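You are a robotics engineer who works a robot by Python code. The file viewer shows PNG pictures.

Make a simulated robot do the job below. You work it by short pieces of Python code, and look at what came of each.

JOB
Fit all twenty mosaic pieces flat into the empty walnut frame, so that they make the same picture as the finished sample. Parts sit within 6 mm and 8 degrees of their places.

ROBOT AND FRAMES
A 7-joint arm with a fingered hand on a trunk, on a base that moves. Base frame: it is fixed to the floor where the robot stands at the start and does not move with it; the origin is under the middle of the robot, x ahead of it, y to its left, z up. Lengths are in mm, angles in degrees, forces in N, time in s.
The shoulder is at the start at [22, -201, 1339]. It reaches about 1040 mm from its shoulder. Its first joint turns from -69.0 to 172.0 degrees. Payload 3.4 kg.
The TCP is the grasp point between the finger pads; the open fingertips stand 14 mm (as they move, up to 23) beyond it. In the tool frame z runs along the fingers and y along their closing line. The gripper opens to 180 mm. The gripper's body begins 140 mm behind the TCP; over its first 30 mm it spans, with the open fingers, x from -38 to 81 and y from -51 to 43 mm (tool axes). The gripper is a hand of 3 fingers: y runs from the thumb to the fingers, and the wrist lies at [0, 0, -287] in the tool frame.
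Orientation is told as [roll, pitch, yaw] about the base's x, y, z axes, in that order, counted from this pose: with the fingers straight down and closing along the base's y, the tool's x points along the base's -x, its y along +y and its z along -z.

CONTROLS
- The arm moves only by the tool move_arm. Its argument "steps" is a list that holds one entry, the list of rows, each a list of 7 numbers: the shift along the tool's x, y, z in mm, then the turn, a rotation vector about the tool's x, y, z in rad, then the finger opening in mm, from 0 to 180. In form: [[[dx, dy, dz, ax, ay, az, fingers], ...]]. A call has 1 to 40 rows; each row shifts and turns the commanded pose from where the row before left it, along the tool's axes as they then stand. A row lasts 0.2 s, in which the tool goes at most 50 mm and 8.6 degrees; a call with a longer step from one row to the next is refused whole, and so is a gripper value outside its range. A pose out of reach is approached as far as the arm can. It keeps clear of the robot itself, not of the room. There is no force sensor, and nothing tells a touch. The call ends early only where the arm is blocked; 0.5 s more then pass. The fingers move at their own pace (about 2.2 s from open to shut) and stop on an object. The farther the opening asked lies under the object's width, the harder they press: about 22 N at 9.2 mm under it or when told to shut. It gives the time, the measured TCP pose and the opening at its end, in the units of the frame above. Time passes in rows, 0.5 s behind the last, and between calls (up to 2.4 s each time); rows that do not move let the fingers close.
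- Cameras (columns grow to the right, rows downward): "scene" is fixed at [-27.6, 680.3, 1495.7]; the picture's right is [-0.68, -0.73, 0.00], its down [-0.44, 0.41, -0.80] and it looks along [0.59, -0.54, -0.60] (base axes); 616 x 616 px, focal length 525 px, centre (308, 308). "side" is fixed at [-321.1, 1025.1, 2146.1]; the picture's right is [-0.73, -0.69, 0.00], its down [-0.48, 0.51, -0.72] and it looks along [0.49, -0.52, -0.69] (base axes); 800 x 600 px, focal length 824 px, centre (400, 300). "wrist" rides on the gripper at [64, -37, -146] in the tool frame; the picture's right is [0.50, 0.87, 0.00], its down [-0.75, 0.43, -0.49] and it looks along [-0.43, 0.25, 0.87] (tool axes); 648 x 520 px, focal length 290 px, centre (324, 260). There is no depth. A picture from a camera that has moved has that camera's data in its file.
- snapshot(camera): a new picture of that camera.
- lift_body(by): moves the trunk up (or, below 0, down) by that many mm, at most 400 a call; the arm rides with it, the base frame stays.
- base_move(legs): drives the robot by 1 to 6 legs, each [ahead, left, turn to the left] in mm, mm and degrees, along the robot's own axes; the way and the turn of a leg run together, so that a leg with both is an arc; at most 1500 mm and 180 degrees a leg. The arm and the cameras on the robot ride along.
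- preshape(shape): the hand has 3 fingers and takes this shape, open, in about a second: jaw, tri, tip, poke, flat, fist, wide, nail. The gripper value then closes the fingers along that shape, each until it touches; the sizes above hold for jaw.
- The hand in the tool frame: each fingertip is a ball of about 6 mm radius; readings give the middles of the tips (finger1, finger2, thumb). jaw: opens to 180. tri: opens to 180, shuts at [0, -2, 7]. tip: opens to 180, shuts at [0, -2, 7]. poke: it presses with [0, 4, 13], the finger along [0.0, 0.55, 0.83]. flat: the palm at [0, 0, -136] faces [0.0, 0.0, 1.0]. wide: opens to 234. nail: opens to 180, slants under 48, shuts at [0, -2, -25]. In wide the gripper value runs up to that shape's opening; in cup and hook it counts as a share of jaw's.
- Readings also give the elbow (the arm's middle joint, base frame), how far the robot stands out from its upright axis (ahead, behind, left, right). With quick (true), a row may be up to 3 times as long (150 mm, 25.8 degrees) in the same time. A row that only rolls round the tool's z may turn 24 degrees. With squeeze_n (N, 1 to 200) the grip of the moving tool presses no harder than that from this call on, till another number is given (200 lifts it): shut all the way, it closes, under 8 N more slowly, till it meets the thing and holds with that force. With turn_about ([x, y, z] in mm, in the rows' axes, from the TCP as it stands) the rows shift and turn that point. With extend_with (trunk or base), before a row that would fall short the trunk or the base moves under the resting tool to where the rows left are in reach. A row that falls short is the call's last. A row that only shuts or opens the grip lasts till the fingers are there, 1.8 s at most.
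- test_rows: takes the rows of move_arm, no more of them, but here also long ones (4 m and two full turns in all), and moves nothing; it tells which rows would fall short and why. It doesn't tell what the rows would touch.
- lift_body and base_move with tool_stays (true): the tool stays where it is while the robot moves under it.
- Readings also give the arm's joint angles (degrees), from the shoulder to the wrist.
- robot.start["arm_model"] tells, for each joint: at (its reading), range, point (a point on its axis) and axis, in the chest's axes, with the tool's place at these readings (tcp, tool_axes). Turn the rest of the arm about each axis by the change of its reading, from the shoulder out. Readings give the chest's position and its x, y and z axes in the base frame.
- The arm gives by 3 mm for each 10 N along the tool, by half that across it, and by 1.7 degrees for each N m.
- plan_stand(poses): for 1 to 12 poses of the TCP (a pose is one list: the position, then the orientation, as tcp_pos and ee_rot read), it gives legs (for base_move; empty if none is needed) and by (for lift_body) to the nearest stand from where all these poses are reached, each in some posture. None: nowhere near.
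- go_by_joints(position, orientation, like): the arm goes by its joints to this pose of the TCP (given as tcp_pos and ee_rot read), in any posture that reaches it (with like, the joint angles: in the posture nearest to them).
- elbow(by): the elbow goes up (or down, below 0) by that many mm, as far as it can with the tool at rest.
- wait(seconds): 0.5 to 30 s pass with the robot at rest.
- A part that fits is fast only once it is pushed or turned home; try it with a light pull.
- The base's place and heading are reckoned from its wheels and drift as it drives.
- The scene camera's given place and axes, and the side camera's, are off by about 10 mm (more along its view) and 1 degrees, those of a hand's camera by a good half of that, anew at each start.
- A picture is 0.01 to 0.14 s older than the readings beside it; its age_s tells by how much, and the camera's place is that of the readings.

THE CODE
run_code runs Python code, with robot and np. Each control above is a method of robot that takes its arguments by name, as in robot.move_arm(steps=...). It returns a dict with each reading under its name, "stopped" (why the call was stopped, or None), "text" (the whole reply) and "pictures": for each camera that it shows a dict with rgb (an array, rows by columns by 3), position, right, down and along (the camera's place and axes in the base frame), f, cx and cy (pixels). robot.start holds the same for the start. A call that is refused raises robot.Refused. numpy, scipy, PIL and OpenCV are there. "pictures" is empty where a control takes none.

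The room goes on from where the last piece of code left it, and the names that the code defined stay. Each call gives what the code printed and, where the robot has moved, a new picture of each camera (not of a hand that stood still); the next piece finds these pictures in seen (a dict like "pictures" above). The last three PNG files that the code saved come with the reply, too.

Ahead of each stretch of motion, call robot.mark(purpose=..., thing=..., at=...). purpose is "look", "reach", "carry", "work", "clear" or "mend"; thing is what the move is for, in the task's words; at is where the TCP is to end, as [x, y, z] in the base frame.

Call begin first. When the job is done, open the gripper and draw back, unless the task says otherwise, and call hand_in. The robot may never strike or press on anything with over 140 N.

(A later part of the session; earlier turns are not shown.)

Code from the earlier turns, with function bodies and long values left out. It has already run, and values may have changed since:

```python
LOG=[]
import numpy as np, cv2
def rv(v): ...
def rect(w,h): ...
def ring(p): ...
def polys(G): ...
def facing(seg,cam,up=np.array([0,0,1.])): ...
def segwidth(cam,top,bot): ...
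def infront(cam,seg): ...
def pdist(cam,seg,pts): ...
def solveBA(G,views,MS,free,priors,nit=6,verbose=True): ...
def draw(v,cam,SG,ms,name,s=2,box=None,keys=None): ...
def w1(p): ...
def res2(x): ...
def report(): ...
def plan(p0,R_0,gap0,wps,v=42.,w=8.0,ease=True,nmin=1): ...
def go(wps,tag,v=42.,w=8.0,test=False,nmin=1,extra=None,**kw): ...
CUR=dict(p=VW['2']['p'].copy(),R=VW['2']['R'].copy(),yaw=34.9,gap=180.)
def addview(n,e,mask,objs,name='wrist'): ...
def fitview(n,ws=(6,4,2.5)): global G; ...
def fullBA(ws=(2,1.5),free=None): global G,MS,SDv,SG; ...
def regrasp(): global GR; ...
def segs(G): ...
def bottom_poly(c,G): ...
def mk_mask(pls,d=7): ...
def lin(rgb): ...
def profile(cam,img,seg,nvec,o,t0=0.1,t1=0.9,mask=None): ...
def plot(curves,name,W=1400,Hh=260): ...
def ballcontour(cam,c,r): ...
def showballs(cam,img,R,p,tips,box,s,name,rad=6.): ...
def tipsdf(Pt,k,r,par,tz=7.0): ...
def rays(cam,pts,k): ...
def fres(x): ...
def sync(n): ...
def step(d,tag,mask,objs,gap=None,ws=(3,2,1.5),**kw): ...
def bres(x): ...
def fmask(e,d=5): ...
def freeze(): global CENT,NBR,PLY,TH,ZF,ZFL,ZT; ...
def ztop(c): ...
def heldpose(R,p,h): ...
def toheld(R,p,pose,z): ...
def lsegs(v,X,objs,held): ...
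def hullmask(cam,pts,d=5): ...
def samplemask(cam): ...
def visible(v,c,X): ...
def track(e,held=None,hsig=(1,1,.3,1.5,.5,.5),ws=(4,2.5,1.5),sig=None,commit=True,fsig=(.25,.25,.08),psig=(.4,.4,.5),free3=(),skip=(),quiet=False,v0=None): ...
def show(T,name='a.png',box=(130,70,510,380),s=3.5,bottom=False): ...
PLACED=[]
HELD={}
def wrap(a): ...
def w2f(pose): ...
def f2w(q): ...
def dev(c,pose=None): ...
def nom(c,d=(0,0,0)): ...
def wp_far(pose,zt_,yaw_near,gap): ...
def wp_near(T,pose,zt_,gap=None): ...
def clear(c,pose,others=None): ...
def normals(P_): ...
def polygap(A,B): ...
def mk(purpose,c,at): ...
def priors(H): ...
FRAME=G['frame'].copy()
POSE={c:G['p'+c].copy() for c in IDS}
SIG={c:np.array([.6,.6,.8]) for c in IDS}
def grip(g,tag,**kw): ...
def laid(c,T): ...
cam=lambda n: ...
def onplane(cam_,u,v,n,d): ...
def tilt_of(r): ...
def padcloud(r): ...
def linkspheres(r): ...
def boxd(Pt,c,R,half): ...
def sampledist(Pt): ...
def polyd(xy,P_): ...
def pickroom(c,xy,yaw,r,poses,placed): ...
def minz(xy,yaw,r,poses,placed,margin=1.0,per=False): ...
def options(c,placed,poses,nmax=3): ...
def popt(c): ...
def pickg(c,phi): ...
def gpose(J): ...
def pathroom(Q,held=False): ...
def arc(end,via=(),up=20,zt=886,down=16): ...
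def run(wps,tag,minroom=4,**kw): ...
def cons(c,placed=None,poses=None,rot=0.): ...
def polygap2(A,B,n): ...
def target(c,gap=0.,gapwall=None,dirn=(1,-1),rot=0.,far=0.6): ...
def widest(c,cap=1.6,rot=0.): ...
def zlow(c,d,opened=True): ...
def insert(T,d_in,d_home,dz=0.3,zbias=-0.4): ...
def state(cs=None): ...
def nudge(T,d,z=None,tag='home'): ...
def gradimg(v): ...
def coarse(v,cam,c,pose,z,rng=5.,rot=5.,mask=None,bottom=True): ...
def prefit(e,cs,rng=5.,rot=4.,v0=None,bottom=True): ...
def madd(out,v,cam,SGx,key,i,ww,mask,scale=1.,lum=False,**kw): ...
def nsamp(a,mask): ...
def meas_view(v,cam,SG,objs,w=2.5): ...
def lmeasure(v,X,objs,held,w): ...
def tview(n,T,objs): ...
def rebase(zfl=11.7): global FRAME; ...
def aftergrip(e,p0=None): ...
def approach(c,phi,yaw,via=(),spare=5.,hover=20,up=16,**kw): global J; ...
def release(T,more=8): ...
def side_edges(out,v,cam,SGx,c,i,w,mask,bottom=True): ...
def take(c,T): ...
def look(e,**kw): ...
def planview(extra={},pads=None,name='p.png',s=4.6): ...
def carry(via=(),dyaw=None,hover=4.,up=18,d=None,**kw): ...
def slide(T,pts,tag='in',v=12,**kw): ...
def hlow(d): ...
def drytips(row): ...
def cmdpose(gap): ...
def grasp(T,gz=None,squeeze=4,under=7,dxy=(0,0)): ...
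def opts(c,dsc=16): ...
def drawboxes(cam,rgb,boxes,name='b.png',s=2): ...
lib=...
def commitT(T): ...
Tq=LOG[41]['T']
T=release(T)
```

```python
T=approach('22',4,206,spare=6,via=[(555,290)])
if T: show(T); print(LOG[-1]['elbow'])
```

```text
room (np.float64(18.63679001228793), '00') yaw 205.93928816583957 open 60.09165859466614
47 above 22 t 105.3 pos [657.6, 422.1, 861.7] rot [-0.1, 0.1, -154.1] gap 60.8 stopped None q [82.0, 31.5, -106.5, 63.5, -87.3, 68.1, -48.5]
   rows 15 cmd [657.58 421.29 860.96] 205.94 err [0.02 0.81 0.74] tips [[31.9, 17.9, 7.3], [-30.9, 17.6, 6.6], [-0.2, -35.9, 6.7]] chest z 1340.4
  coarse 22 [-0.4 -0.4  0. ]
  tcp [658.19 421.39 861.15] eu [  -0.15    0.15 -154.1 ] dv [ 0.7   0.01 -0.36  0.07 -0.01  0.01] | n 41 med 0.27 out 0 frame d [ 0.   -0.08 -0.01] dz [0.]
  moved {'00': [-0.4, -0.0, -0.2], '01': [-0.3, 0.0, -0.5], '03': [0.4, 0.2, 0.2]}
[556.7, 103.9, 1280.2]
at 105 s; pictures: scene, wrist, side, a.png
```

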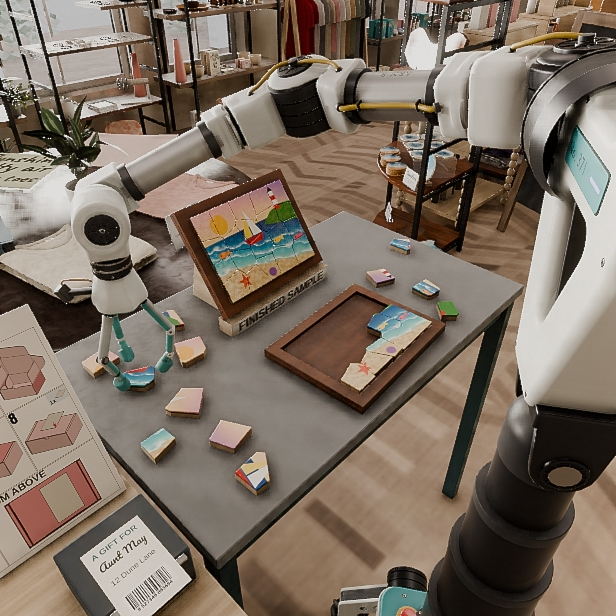

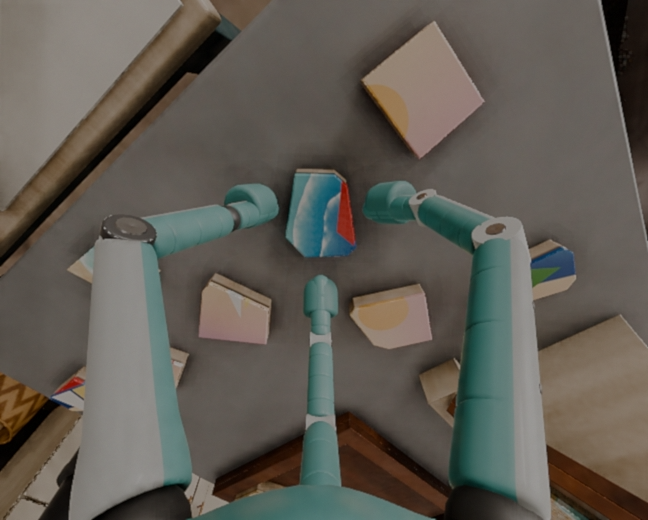

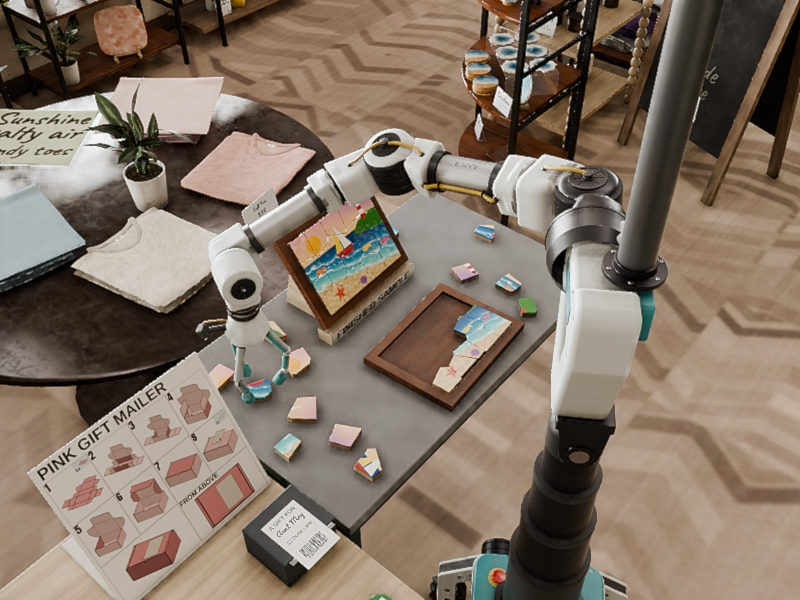

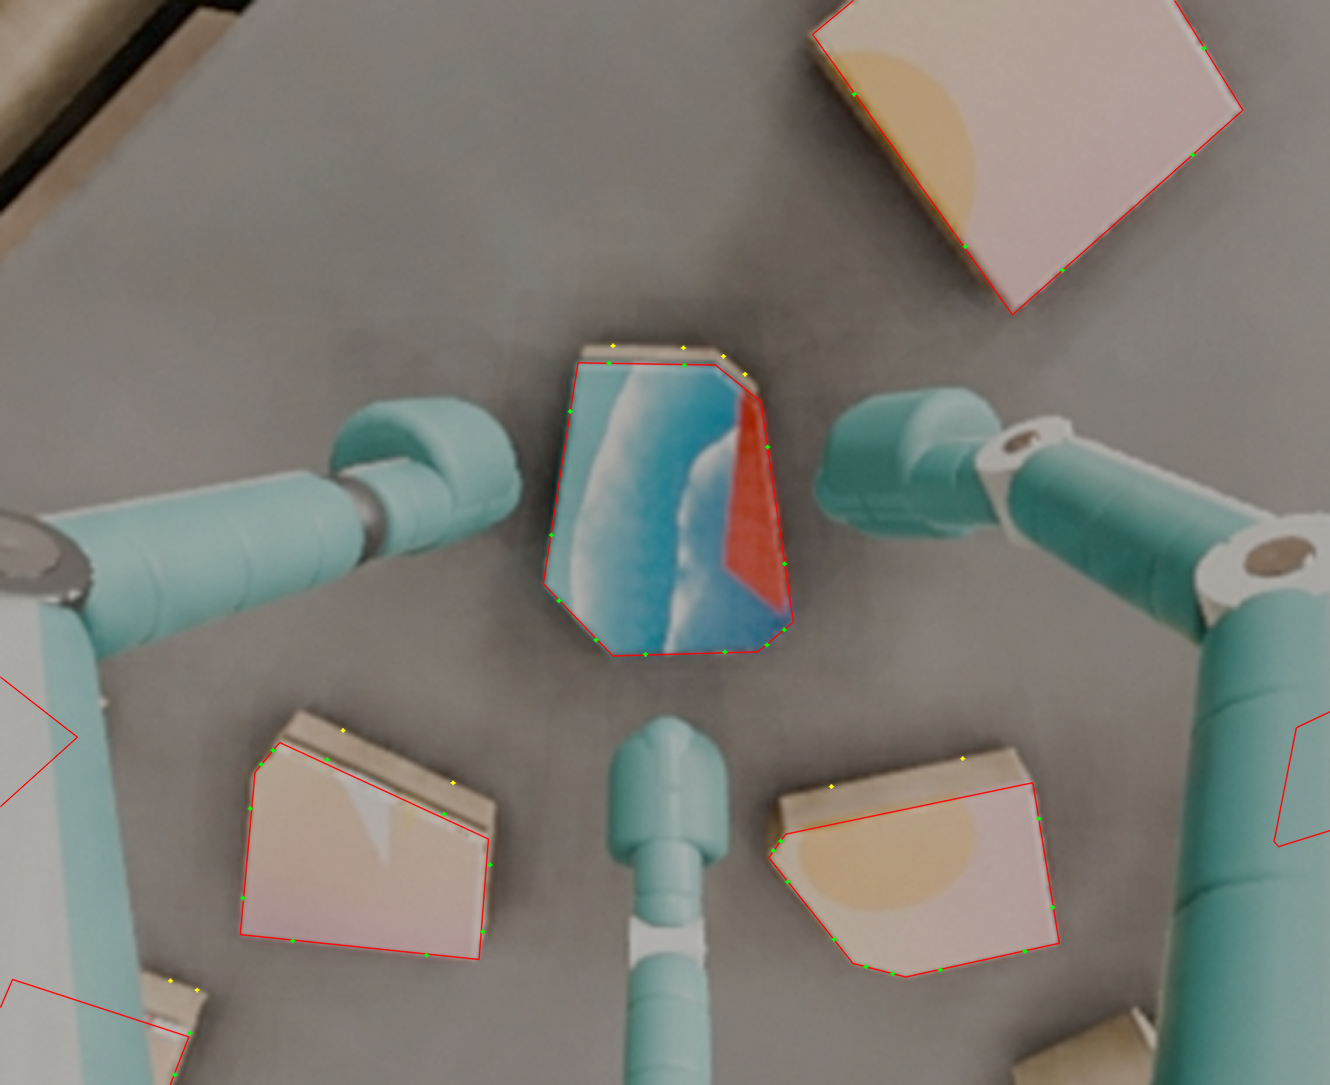

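```python
T=grasp(T,gz=16.6);show(T,box=(245,160,395,305),s=7,bottom=True)
c='22';print(cons(c));print(widest(c),target(c,-.4,-.5));pose=nom(c,(1.8,-1.8,0));w=wp_far(pose,0,250,0)
planview({c:pose},(np.array(w[:2]),w[3],J['g']['r']-2.8))
```

```text
48 grip 22 t 107.7 pos [658.0, 420.1, 841.8] rot [0.0, 0.1, -154.1] gap 44.7 stopped None q [80.2, 30.9, -106.6, 62.0, -87.8, 66.6, -49.1]
   rows 6 cmd [656.62 420.81 841.16] 206.14 err [ 1.38 -0.71  0.64] tips [[25.0, 14.3, 6.9], [-24.3, 14.3, 6.8], [-0.5, -28.1, 7.3]] chest z 1340.3
  coarse 22 [ 0.8 -1.2 -1. ]
  free fit z,tilt [0.54 1.76 0.02] +- [1.13 1.08 1.16]
  tcp [657.54 419.9  840.91] eu [  -0.13    0.12 -154.14] dv [ 0.04 -0.39 -0.13  0.11 -0.05  0.01] | n 41 med 0.45 out 0 frame d [ 0.01 -0.08 -0.01] dz [0.]
  moved {'22': [-0.2, 0.0, 1.0]}
held [ 4.43 -0.79 16.17 26.21 -0.13 -0.12]
  grip centre in tool [ 0.3   0.33 16.16] width 48.1 read 44.7 edges 9
[('23', array([1. , 0.1]), np.float64(1.1403578586635206)), ('33', array([ 0.68, -0.73]), np.float64(2.5242672782751754)), ('32', array([-0.14, -0.99]), np.float64(-1.764859328872788))]
(array([-0.8 ,  3.51,  0.  ]), np.float64(1.6)) [1.43 1.18 0.  ]
at 108 s; pictures: scene, wrist, side, a.png, p.png
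```

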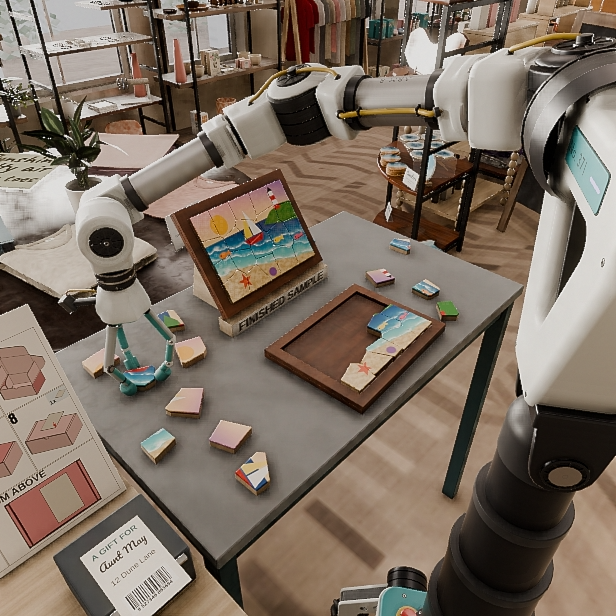

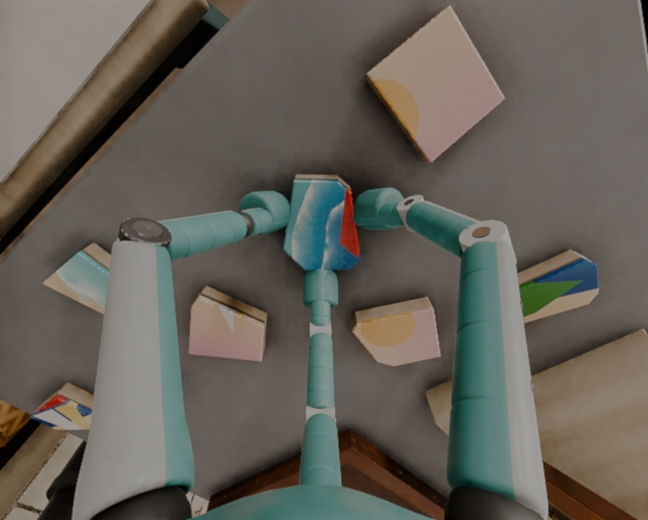

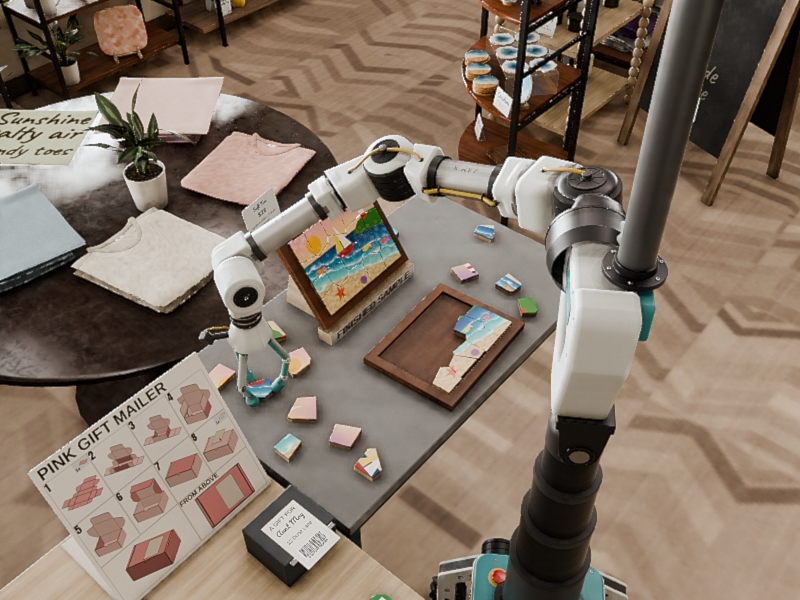

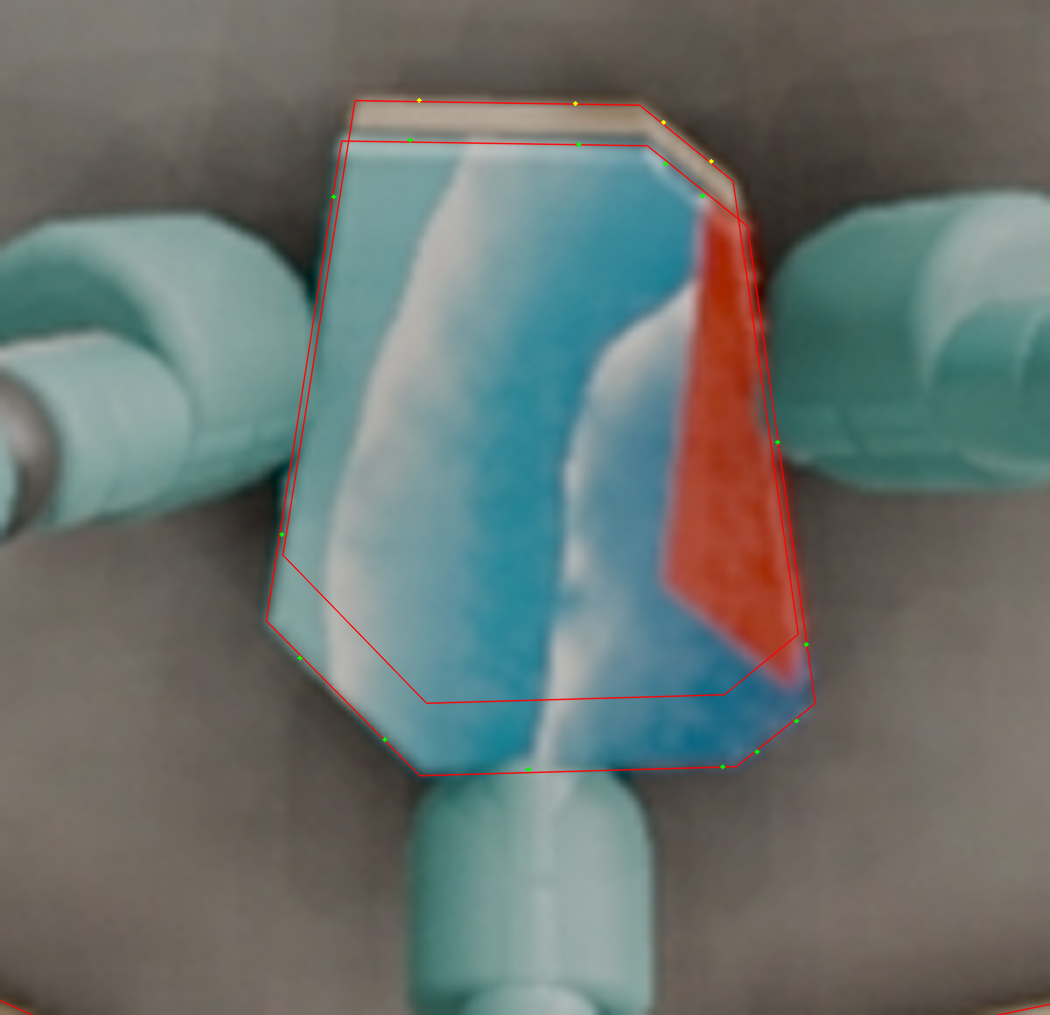

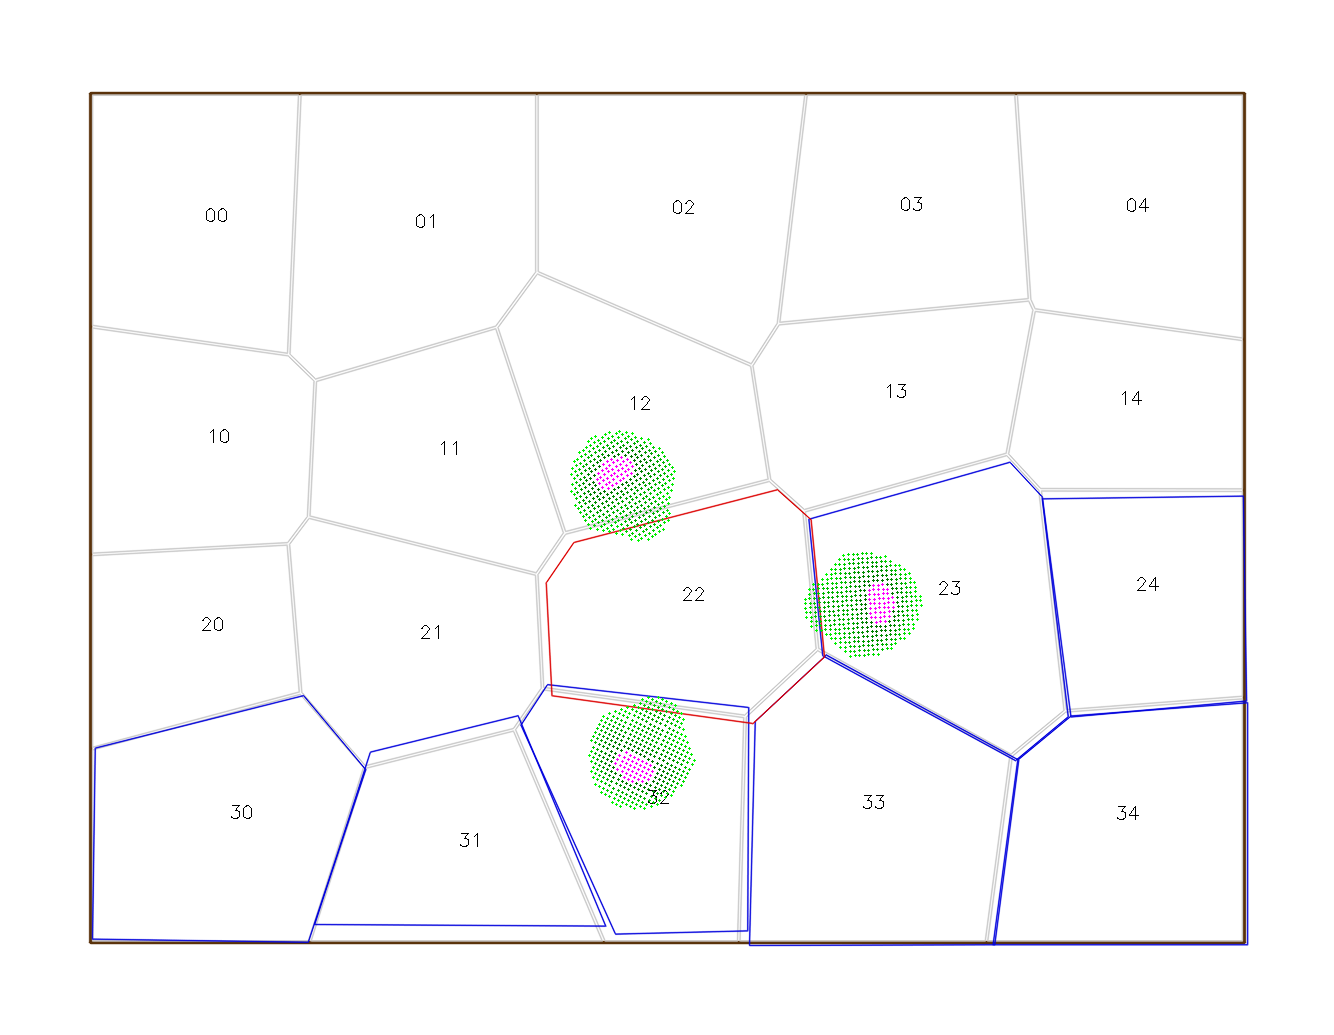

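```python
T=carry(d=(-1.0,3.8,0),via=[(555,290)])
if T: show(T); print([(d,round(hlow(d),1)) for d in [(-1,3.8,0),(1.8,-1.8,0)]]); state(['30','31','32'])
```

```text
entry (-1.0, 3.8, 0) {'23': 1.77, '33': 5.99, '32': 1.9} home [1.32 1.3  0.  ]
49 hover 22 t 111.5 pos [444.5, 50.9, 870.7] rot [-0.3, -0.2, -110.2] gap 44.1 stopped None q [85.2, 93.4, -118.3, 129.7, -112.7, 65.0, -83.6]
   rows 14 cmd [444.19  50.58 870.56] 249.98 err [0.31 0.32 0.14] tips [[24.9, 13.4, 6.7], [-24.3, 14.3, 6.8], [-0.5, -28.1, 7.3]] chest z 1338.5
  tcp [445.1   51.15 871.39] eu [  -0.22   -0.12 -110.21] dv [ 0.17  0.61  0.61 -0.02 -0.09  0.01] | n 52 med 0.37 out 1 frame d [-0.09  0.01 -0.01] dz [0.29]
  held [ 5.1  -0.78 16.16 27.13 -0.32 -0.1 ] +- [0.16 0.17 0.27 0.23 0.49 0.5 ] change [ 0.67  0.   -0.01  0.92 -0.19  0.02] edges 6 
   world [446.06  56.19 -83.08] top 855.23 lean [-0.02  0.25]
  moved {}
  dev [-2.03  5.09  0.74] gaps {'23': 2.84, '33': 7.6, '32': 2.88} bottom over floor 18.8
[((-1, 3.8, 0), np.float64(9.1)), ((1.8, -1.8, 0), np.float64(9.1))]
   30 dev [ 0.12 -0.19 -0.68] {'31': -0.05, 'B': -0.06, 'L': 0.26}
   31 dev [ 0.85  3.47 -0.25] {'32': 0.05, 'B': 3.67, '30': -0.05}
   32 dev [1.72 2.05 1.52] {'33': 0.36, 'B': 2.15, '31': 0.05}
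at 112 s; pictures: scene, wrist, side, a.png
```

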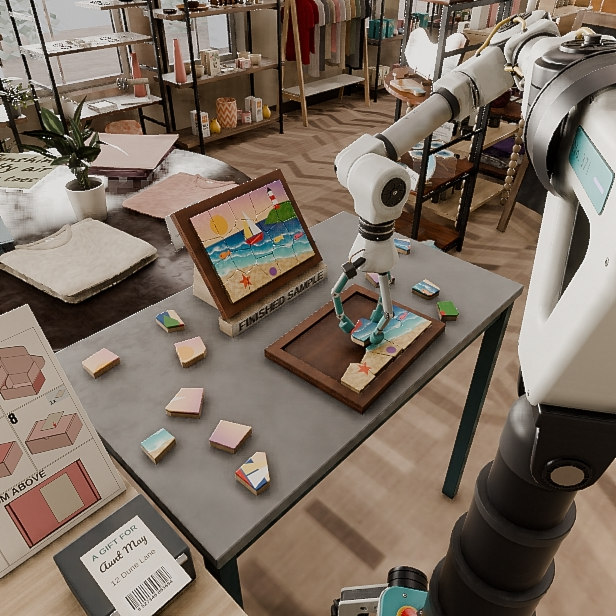

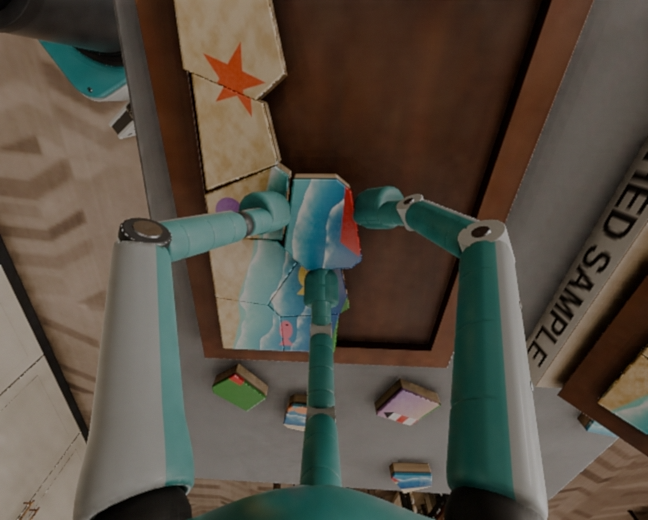

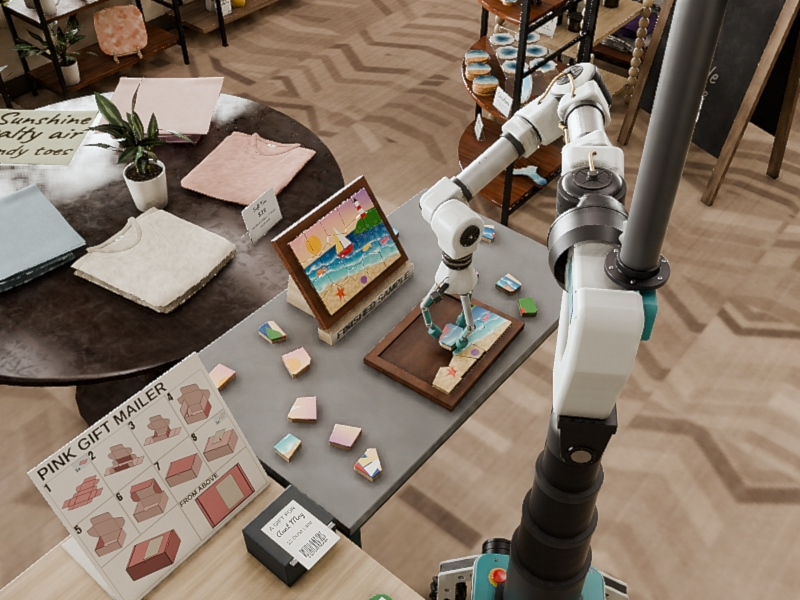

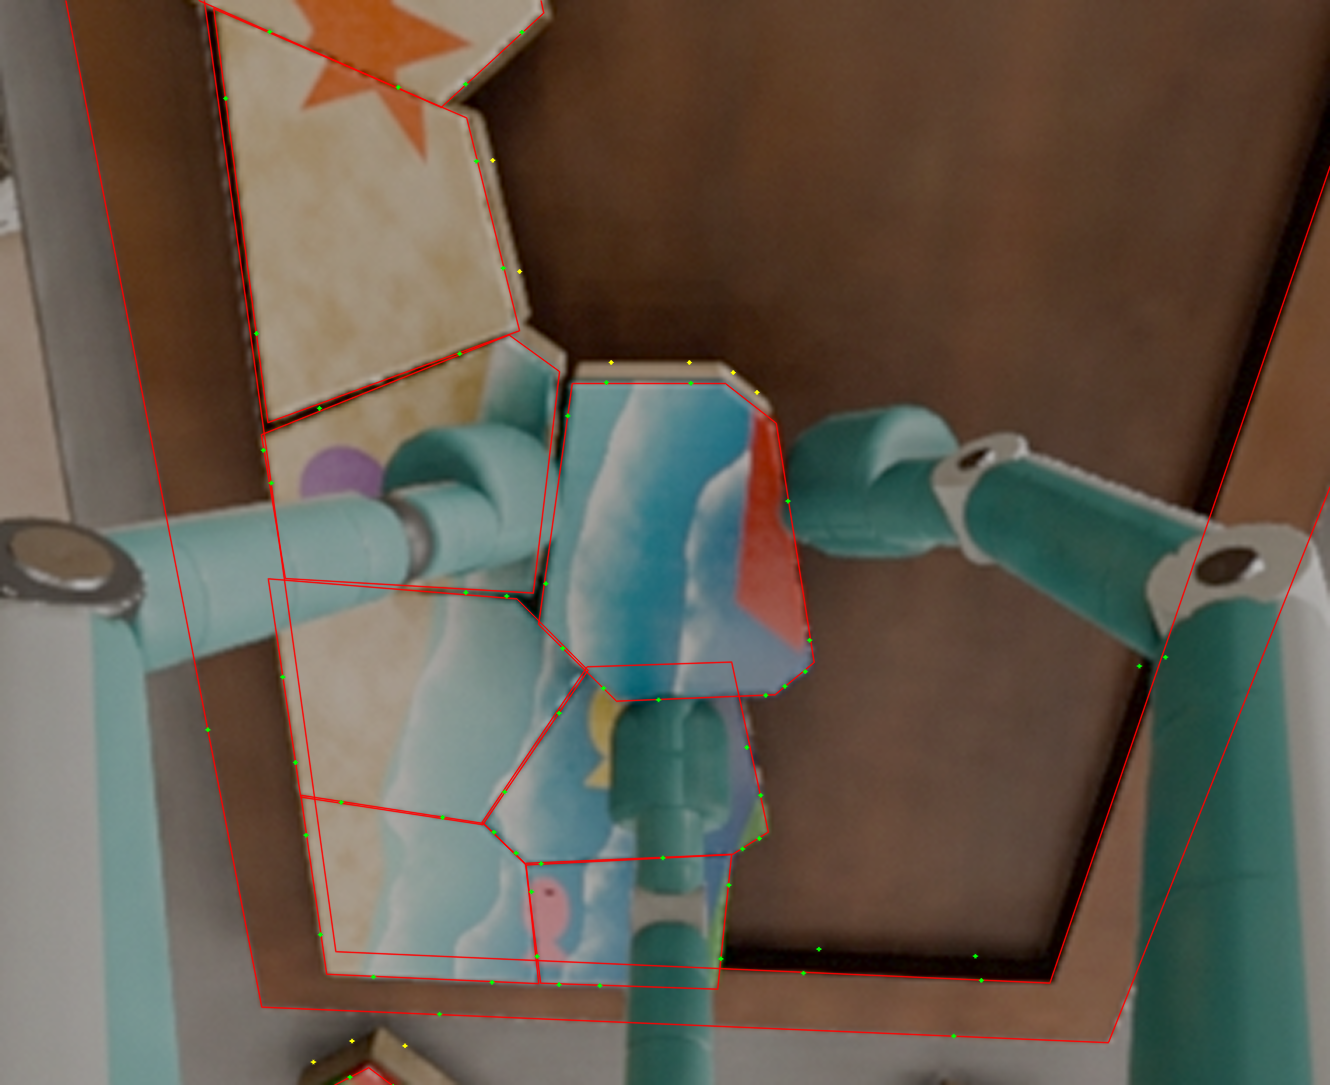

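```python
T=slide(T,[((-1.7,4.5,0),10.0),((2.0,-2.1,0),10.0)]); show(T); state(['30','31','32','33','23'])
```

```text
50 in 22 t 112.5 pos [438.6, 46.1, 862.4] rot [-0.2, 0.1, -110.6] gap 44.2 stopped None q [83.8, 93.3, -119.1, 129.8, -114.4, 63.4, -82.2]
   rows 3 tips [[24.9, 13.4, 6.7], [-24.3, 14.3, 6.8], [-0.5, -28.1, 7.3]]
  tcp [438.69  47.34 861.98] eu [  -0.14   -0.02 -110.7 ] dv [-0.02  0.81  0.06 -0.1  -0.02  0.01] | n 51 med 0.43 out 3 frame d [-0.02 -0.05  0.02] dz [0.35]
  held [ 5.33 -0.5  16.31 27.15 -0.3  -0.01] +- [0.17 0.18 0.28 0.26 0.52 0.52] change [ 0.24  0.28  0.15  0.02 -0.08  0.1 ] edges 6 
   world [440.06  52.51 -83.54] top 845.67 lean [-0.14  0.09]
  moved {'23': [-0.1, -0.3, 0.5], '31': [-0.0, -0.5, -0.0], '32': [0.4, 0.4, -0.5], '33': [0.1, -0.6, 0.1]}
  dev [ 0.93 -1.24  0.26] gaps {'23': 0.7, '33': 1.35, '32': -3.4} bottom over floor 9.2
   30 dev [-0.21 -0.02 -0.67] {'31': 0.75, 'B': 0.12, 'L': -0.06}
   31 dev [ 1.29  3.43 -0.31] {'32': -0.32, 'B': 3.6, '30': 0.75}
   32 dev [1.33 2.47 0.98] {'33': 1.63, 'B': 2.65, '31': -0.32}
   33 dev [ 2.76 -0.64  0.12] {'23': -1.03, '34': -1.19, 'B': -0.36, '32': 1.63}
   23 dev [ 1.27 -1.47  0.69] {'24': 0.3, '34': -0.43, '33': -1.03}
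at 112 s; pictures: scene, wrist, side, a.png
```

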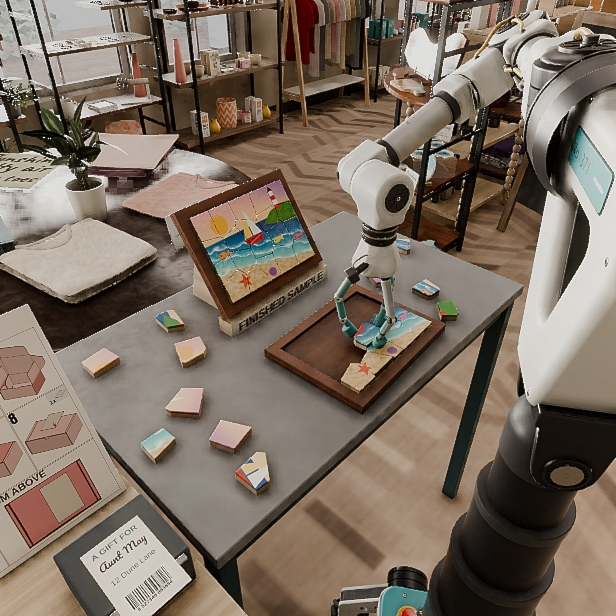

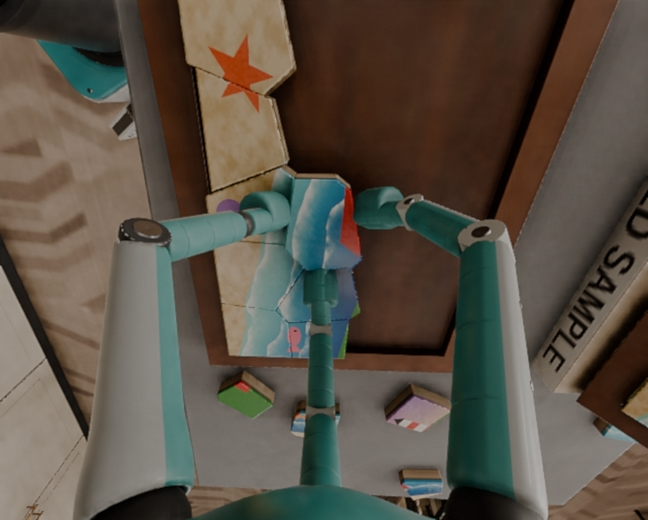

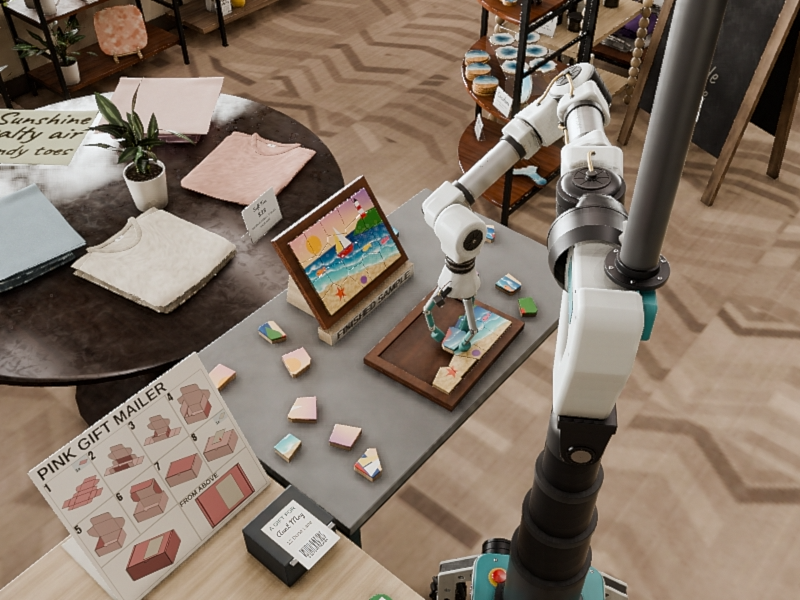

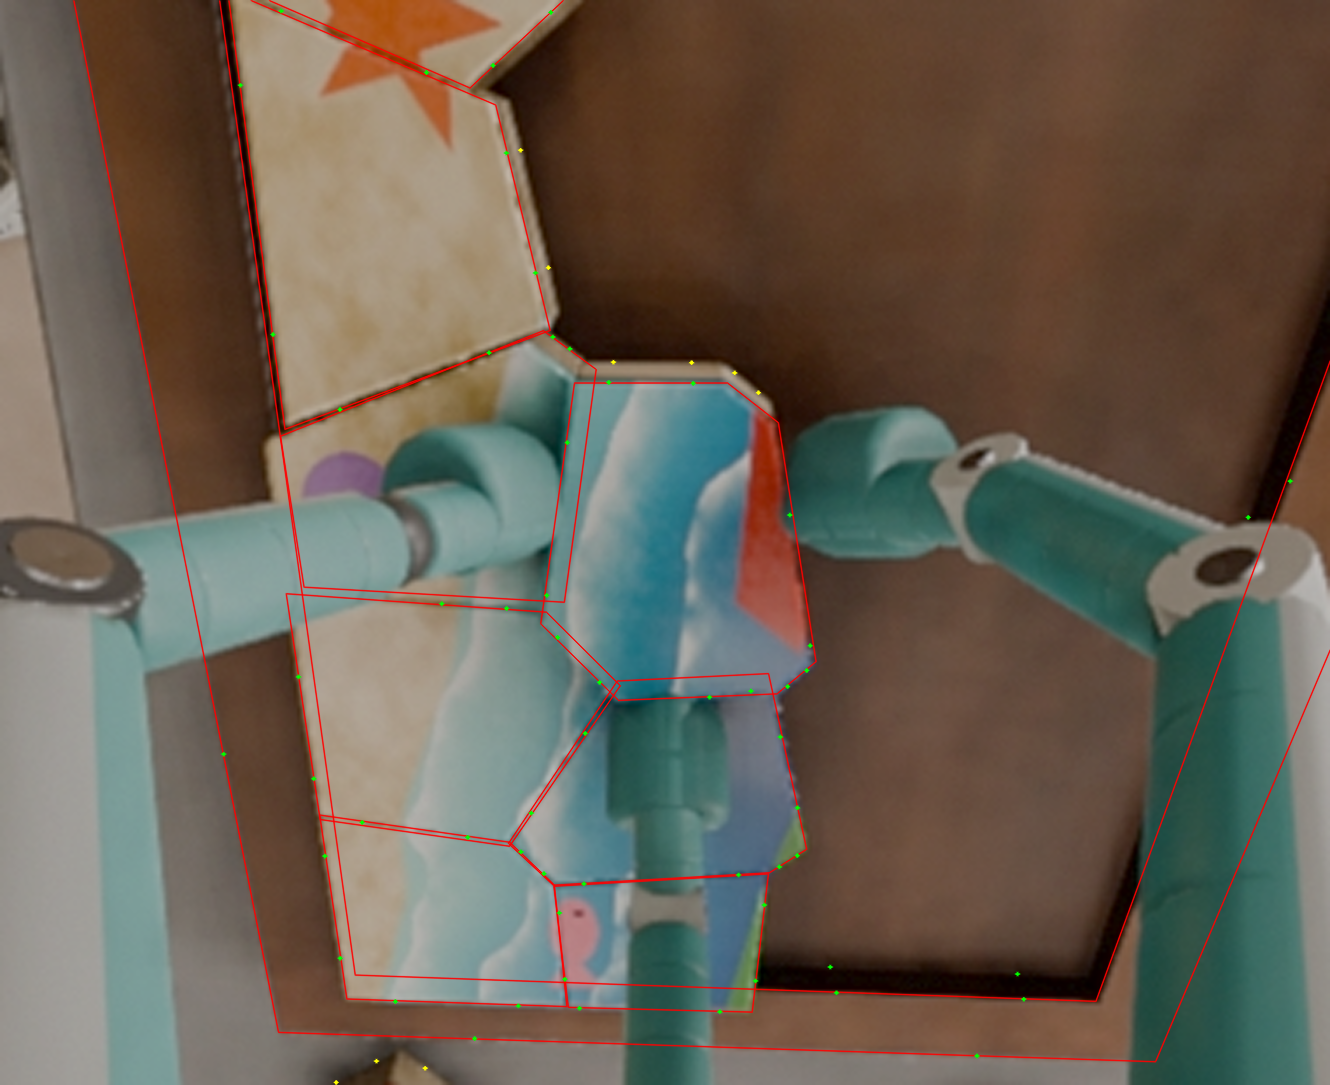

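```python
POSE['32']=nom('32',(2.3,-0.6,0));POSE['33']=nom('33',(1.8,-1,0));POSE['23']=nom('23',(1,-1.5,.2))
T=look(LOG[-1],ws=(2,1.5),v0=T['X']['v'])
T=release(T); show(T); state(); opts('21')
```

```text
tcp [438.62  47.47 861.98] eu [  -0.13   -0.02 -110.72] dv [-0.09  0.93  0.06 -0.11 -0.03 -0.01] | n 52 med 0.32 out 2 frame d [-0.02  0.04 -0.01] dz [0.34]
  held [ 5.34 -0.48 16.31 27.17 -0.29  0.01] +- [0.17 0.18 0.28 0.25 0.52 0.52] change [-0.05  0.05  0.14  0.02 -0.07  0.08] edges 6 
   world [440.02  52.64 -83.54] top 845.68 lean [-0.15  0.06]
  moved {}
  dev [ 0.83 -1.25  0.26] gaps {'23': 0.7, '33': 1.04, '32': -0.32} bottom over floor 9.2
51 open 22 t 113.8 pos [438.1, 45.9, 861.7] rot [-0.2, 0.0, -110.6] gap 52.6 stopped None q [83.8, 93.5, -119.0, 129.8, -114.3, 63.5, -82.3]
   tips [[27.2, 15.8, 6.8], [-26.5, 15.1, 7.2], [-0.1, -31.9, 6.7]]
  free fit [ 1.17 -0.65  0.98] z,tilt [-0.25 -0.68  7.44] +- [1.78 1.37 2.02] dz [0.26]
  tcp [437.85  46.81 862.08] eu [  -0.2    -0.11 -110.7 ] dv [-0.22  0.69  0.44 -0.09 -0.   -0.  ] | n 49 med 0.36 out 1 frame d [-0.    0.03 -0.  ] dz [0.25]
  moved {'22': [0.9, -1.0, 0.6]}
   22 dev [ 1.97 -0.42  0.91] {'23': -0.47, '33': 0.86, '32': 0.35}
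   34 dev [ 1.19 -0.59 -0.04] {'23': -0.02, '24': -0.16, 'R': -0.75, 'B': -0.28, '33': -0.52}
   33 dev [ 2.25 -0.74 -0.02] {'22': 0.86, '23': -0.57, '34': -0.52, 'B': -0.41, '32': 0.04}
   32 dev [ 2.74 -0.78 -0.09] {'22': 0.35, '33': 0.04, 'B': -0.48, '31': 0.23}
   31 dev [ 1.28  3.4  -0.33] {'32': 0.23, 'B': 3.55, '30': 0.84}
   30 dev [-0.3  -0.04 -0.66] {'31': 0.84, 'B': 0.1, 'L': -0.15}
   24 dev [ 1.07 -1.06  0.85] {'R': -0.95, '34': -0.16, '23': 0.32}
   23 dev [ 1.16 -1.24  0.53] {'24': 0.32, '34': -0.02, '33': -0.57, '22': -0.47}
   22 dev [ 1.97 -0.42  0.91] {'23': -0.47, '33': 0.86, '32': 0.35}
phi  60 r 29.6 mg 10.0 off [16.  5. 16.] sc 18 drop [-4.8 -4.8  9.1] | 96->186 (thumb 180) room 18 sample; 216->306 (thumb 300) room 8 sample; 336->426 (thumb 60) room 18 sample; 
phi  56 r 29.7 mg 12.3 off [20.  9. 12.] sc 24 drop [-4.8 -4.8  9.1] | 92->182 (thumb 176) room 19 sample; 212->302 (thumb 296) room 13 sample; 332->422 (thumb 56) room 19 sample; 
phi  64 r 29.6 mg 7.3 off [12.  1. 20.] sc 25 drop [ 3.1 -4.8  9.1] | 100->190 (thumb 184) room 17 sample; 220->310 (thumb 304) room 4 sample; 340->430 (thumb 64) room 17 sample; 
phi  93 r 31.1 mg 5.3 off [17.  8.  8.] sc 28 drop [-4.8  9.1  9.1] | 9->99 (thumb 93) room 22 sample; 129->219 (thumb 213) room 22 sample; 249->339 (thumb 333) room -34 sample; 
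phi  52 r 30.0 mg 11.8 off [24. 13.  8.] sc 30 drop [-4.8 -4.8  9.1] | 88->178 (thumb 172) room 21 sample; 208->298 (thumb 292) room 18 sample; 328->418 (thumb 52) room 21 sample; 
phi  89 r 30.9 mg 2.8 off [13. 12.  4.] sc 30 drop [-4.8  9.1  9.1] | 5->95 (thumb 89) room 21 sample; 125->215 (thumb 209) room 21 sample; 245->335 (thumb 329) room -29 sample;
at 114 s; pictures: scene, wrist, side, a.png
```

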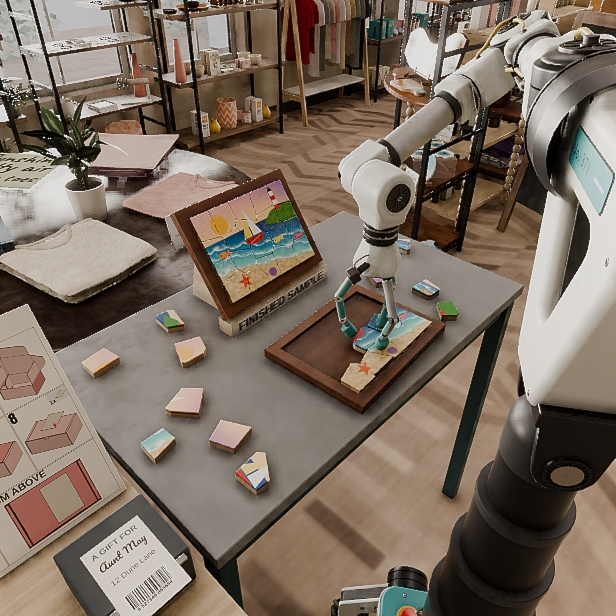

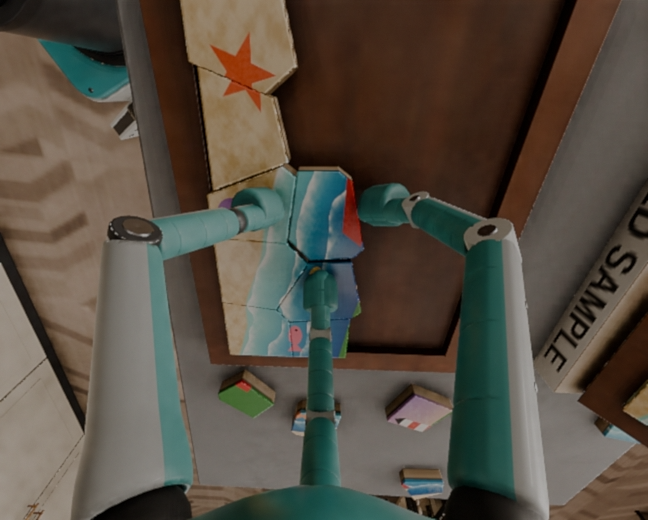

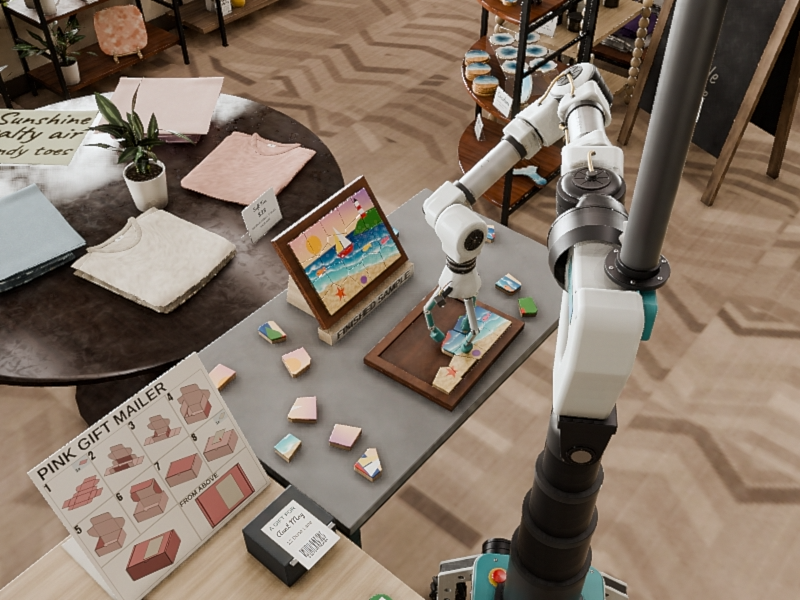

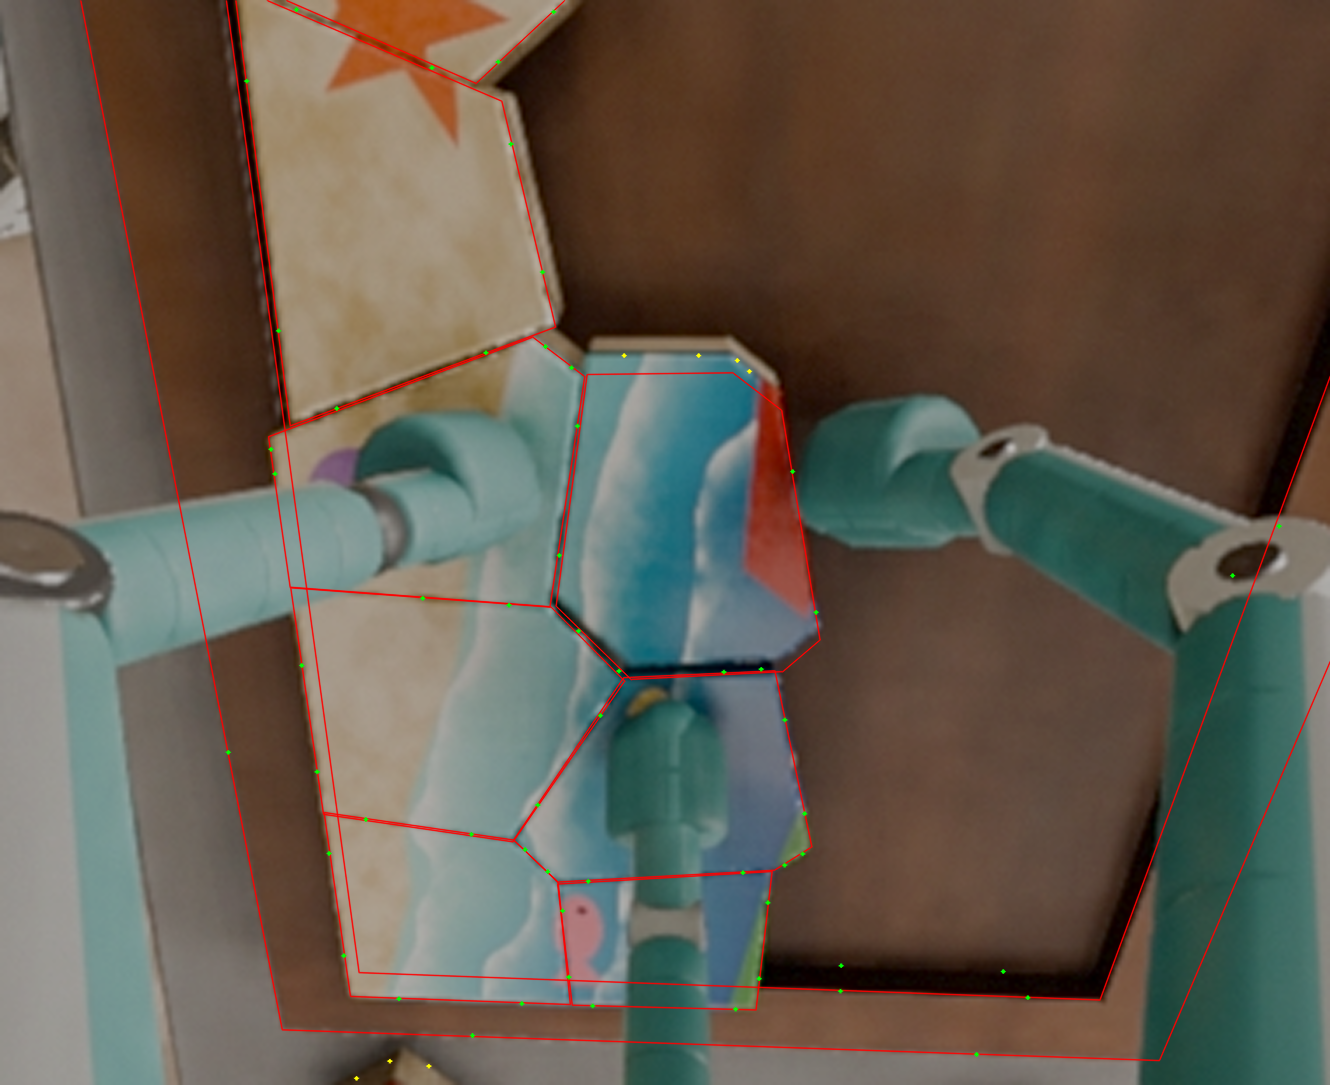

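```python
POSE['22']=nom('22',(-1.0,-0.8,0.5));T=track(LOG[-1],sig={'22':(1,1,1.5)},ws=(2.5,1.5),v0=T['X']['v']);state(['22']);show(T,name='b.png',box=(245,140,395,290),s=6,bottom=True)
lib=r'''
def release(T,more=8,rng=4.):
    c=J['c'];mk('clear',c,CUR['p']);e=grip(2*(J['g']['r']-6)+more-4,'open '+c);laid(c,T);HELD.pop('c',None);v0=T['X']['v']
    T=track(e,skip=[c],quiet=True,commit=False,ws=(2.5,1.5),v0=v0);v0=T['X']['v'];prefit(e,[c],rng,4,v0)
    T=track(e,sig={c:(1,1,1.5)},ws=(2,1.5),v0=v0);state([c]);return T
'''
open('lib12.py','a').write(lib);exec(lib)
T=approach('21',59,95,spare=6,via=[(600,-150),(740,-185)])
if T: show(T); print(LOG[-1]['elbow'])
```

```text
tcp [437.85  46.82 862.08] eu [  -0.21   -0.11 -110.7 ] dv [-0.23  0.7   0.44 -0.09  0.   -0.  ] | n 53 med 0.33 out 1 frame d [-0.01  0.02  0.  ] dz [0.26]
  moved {}
   22 dev [-0.96 -0.94  0.6 ] {'23': 2.71, '33': 2.63, '32': -0.51}
room (np.float64(18.386261902943026), 'sample') yaw 95.34278582397008 open 59.26238867551109
52 above 21 t 118.8 pos [820.5, -135.1, 859.9] rot [-0.1, 0.1, 95.2] gap 57.6 stopped None q [83.4, 74.0, -121.1, 45.7, -63.3, 62.0, -4.9]
   rows 22 cmd [ 818.53 -135.13  860.96] 95.34 err [ 1.97  0.03 -1.06] tips [[31.2, 18.7, 6.7], [-30.0, 18.1, 6.8], [0.2, -34.8, 7.3]] chest z 1336.4
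  coarse 21 [ 0.  -0.4  0. ]
  tcp [ 820.24 -136.08  859.57] eu [-0.17  0.13 95.38] dv [-0.25 -0.67  0.   -0.02 -0.02  0.09] | n 24 med 0.41 out 1 frame d [ 0.03  0.04 -0.01] dz [0.47]
  moved {}
[494.1, -166.4, 1306.6]
at 119 s; pictures: scene, wrist, side, b.png, a.png
```

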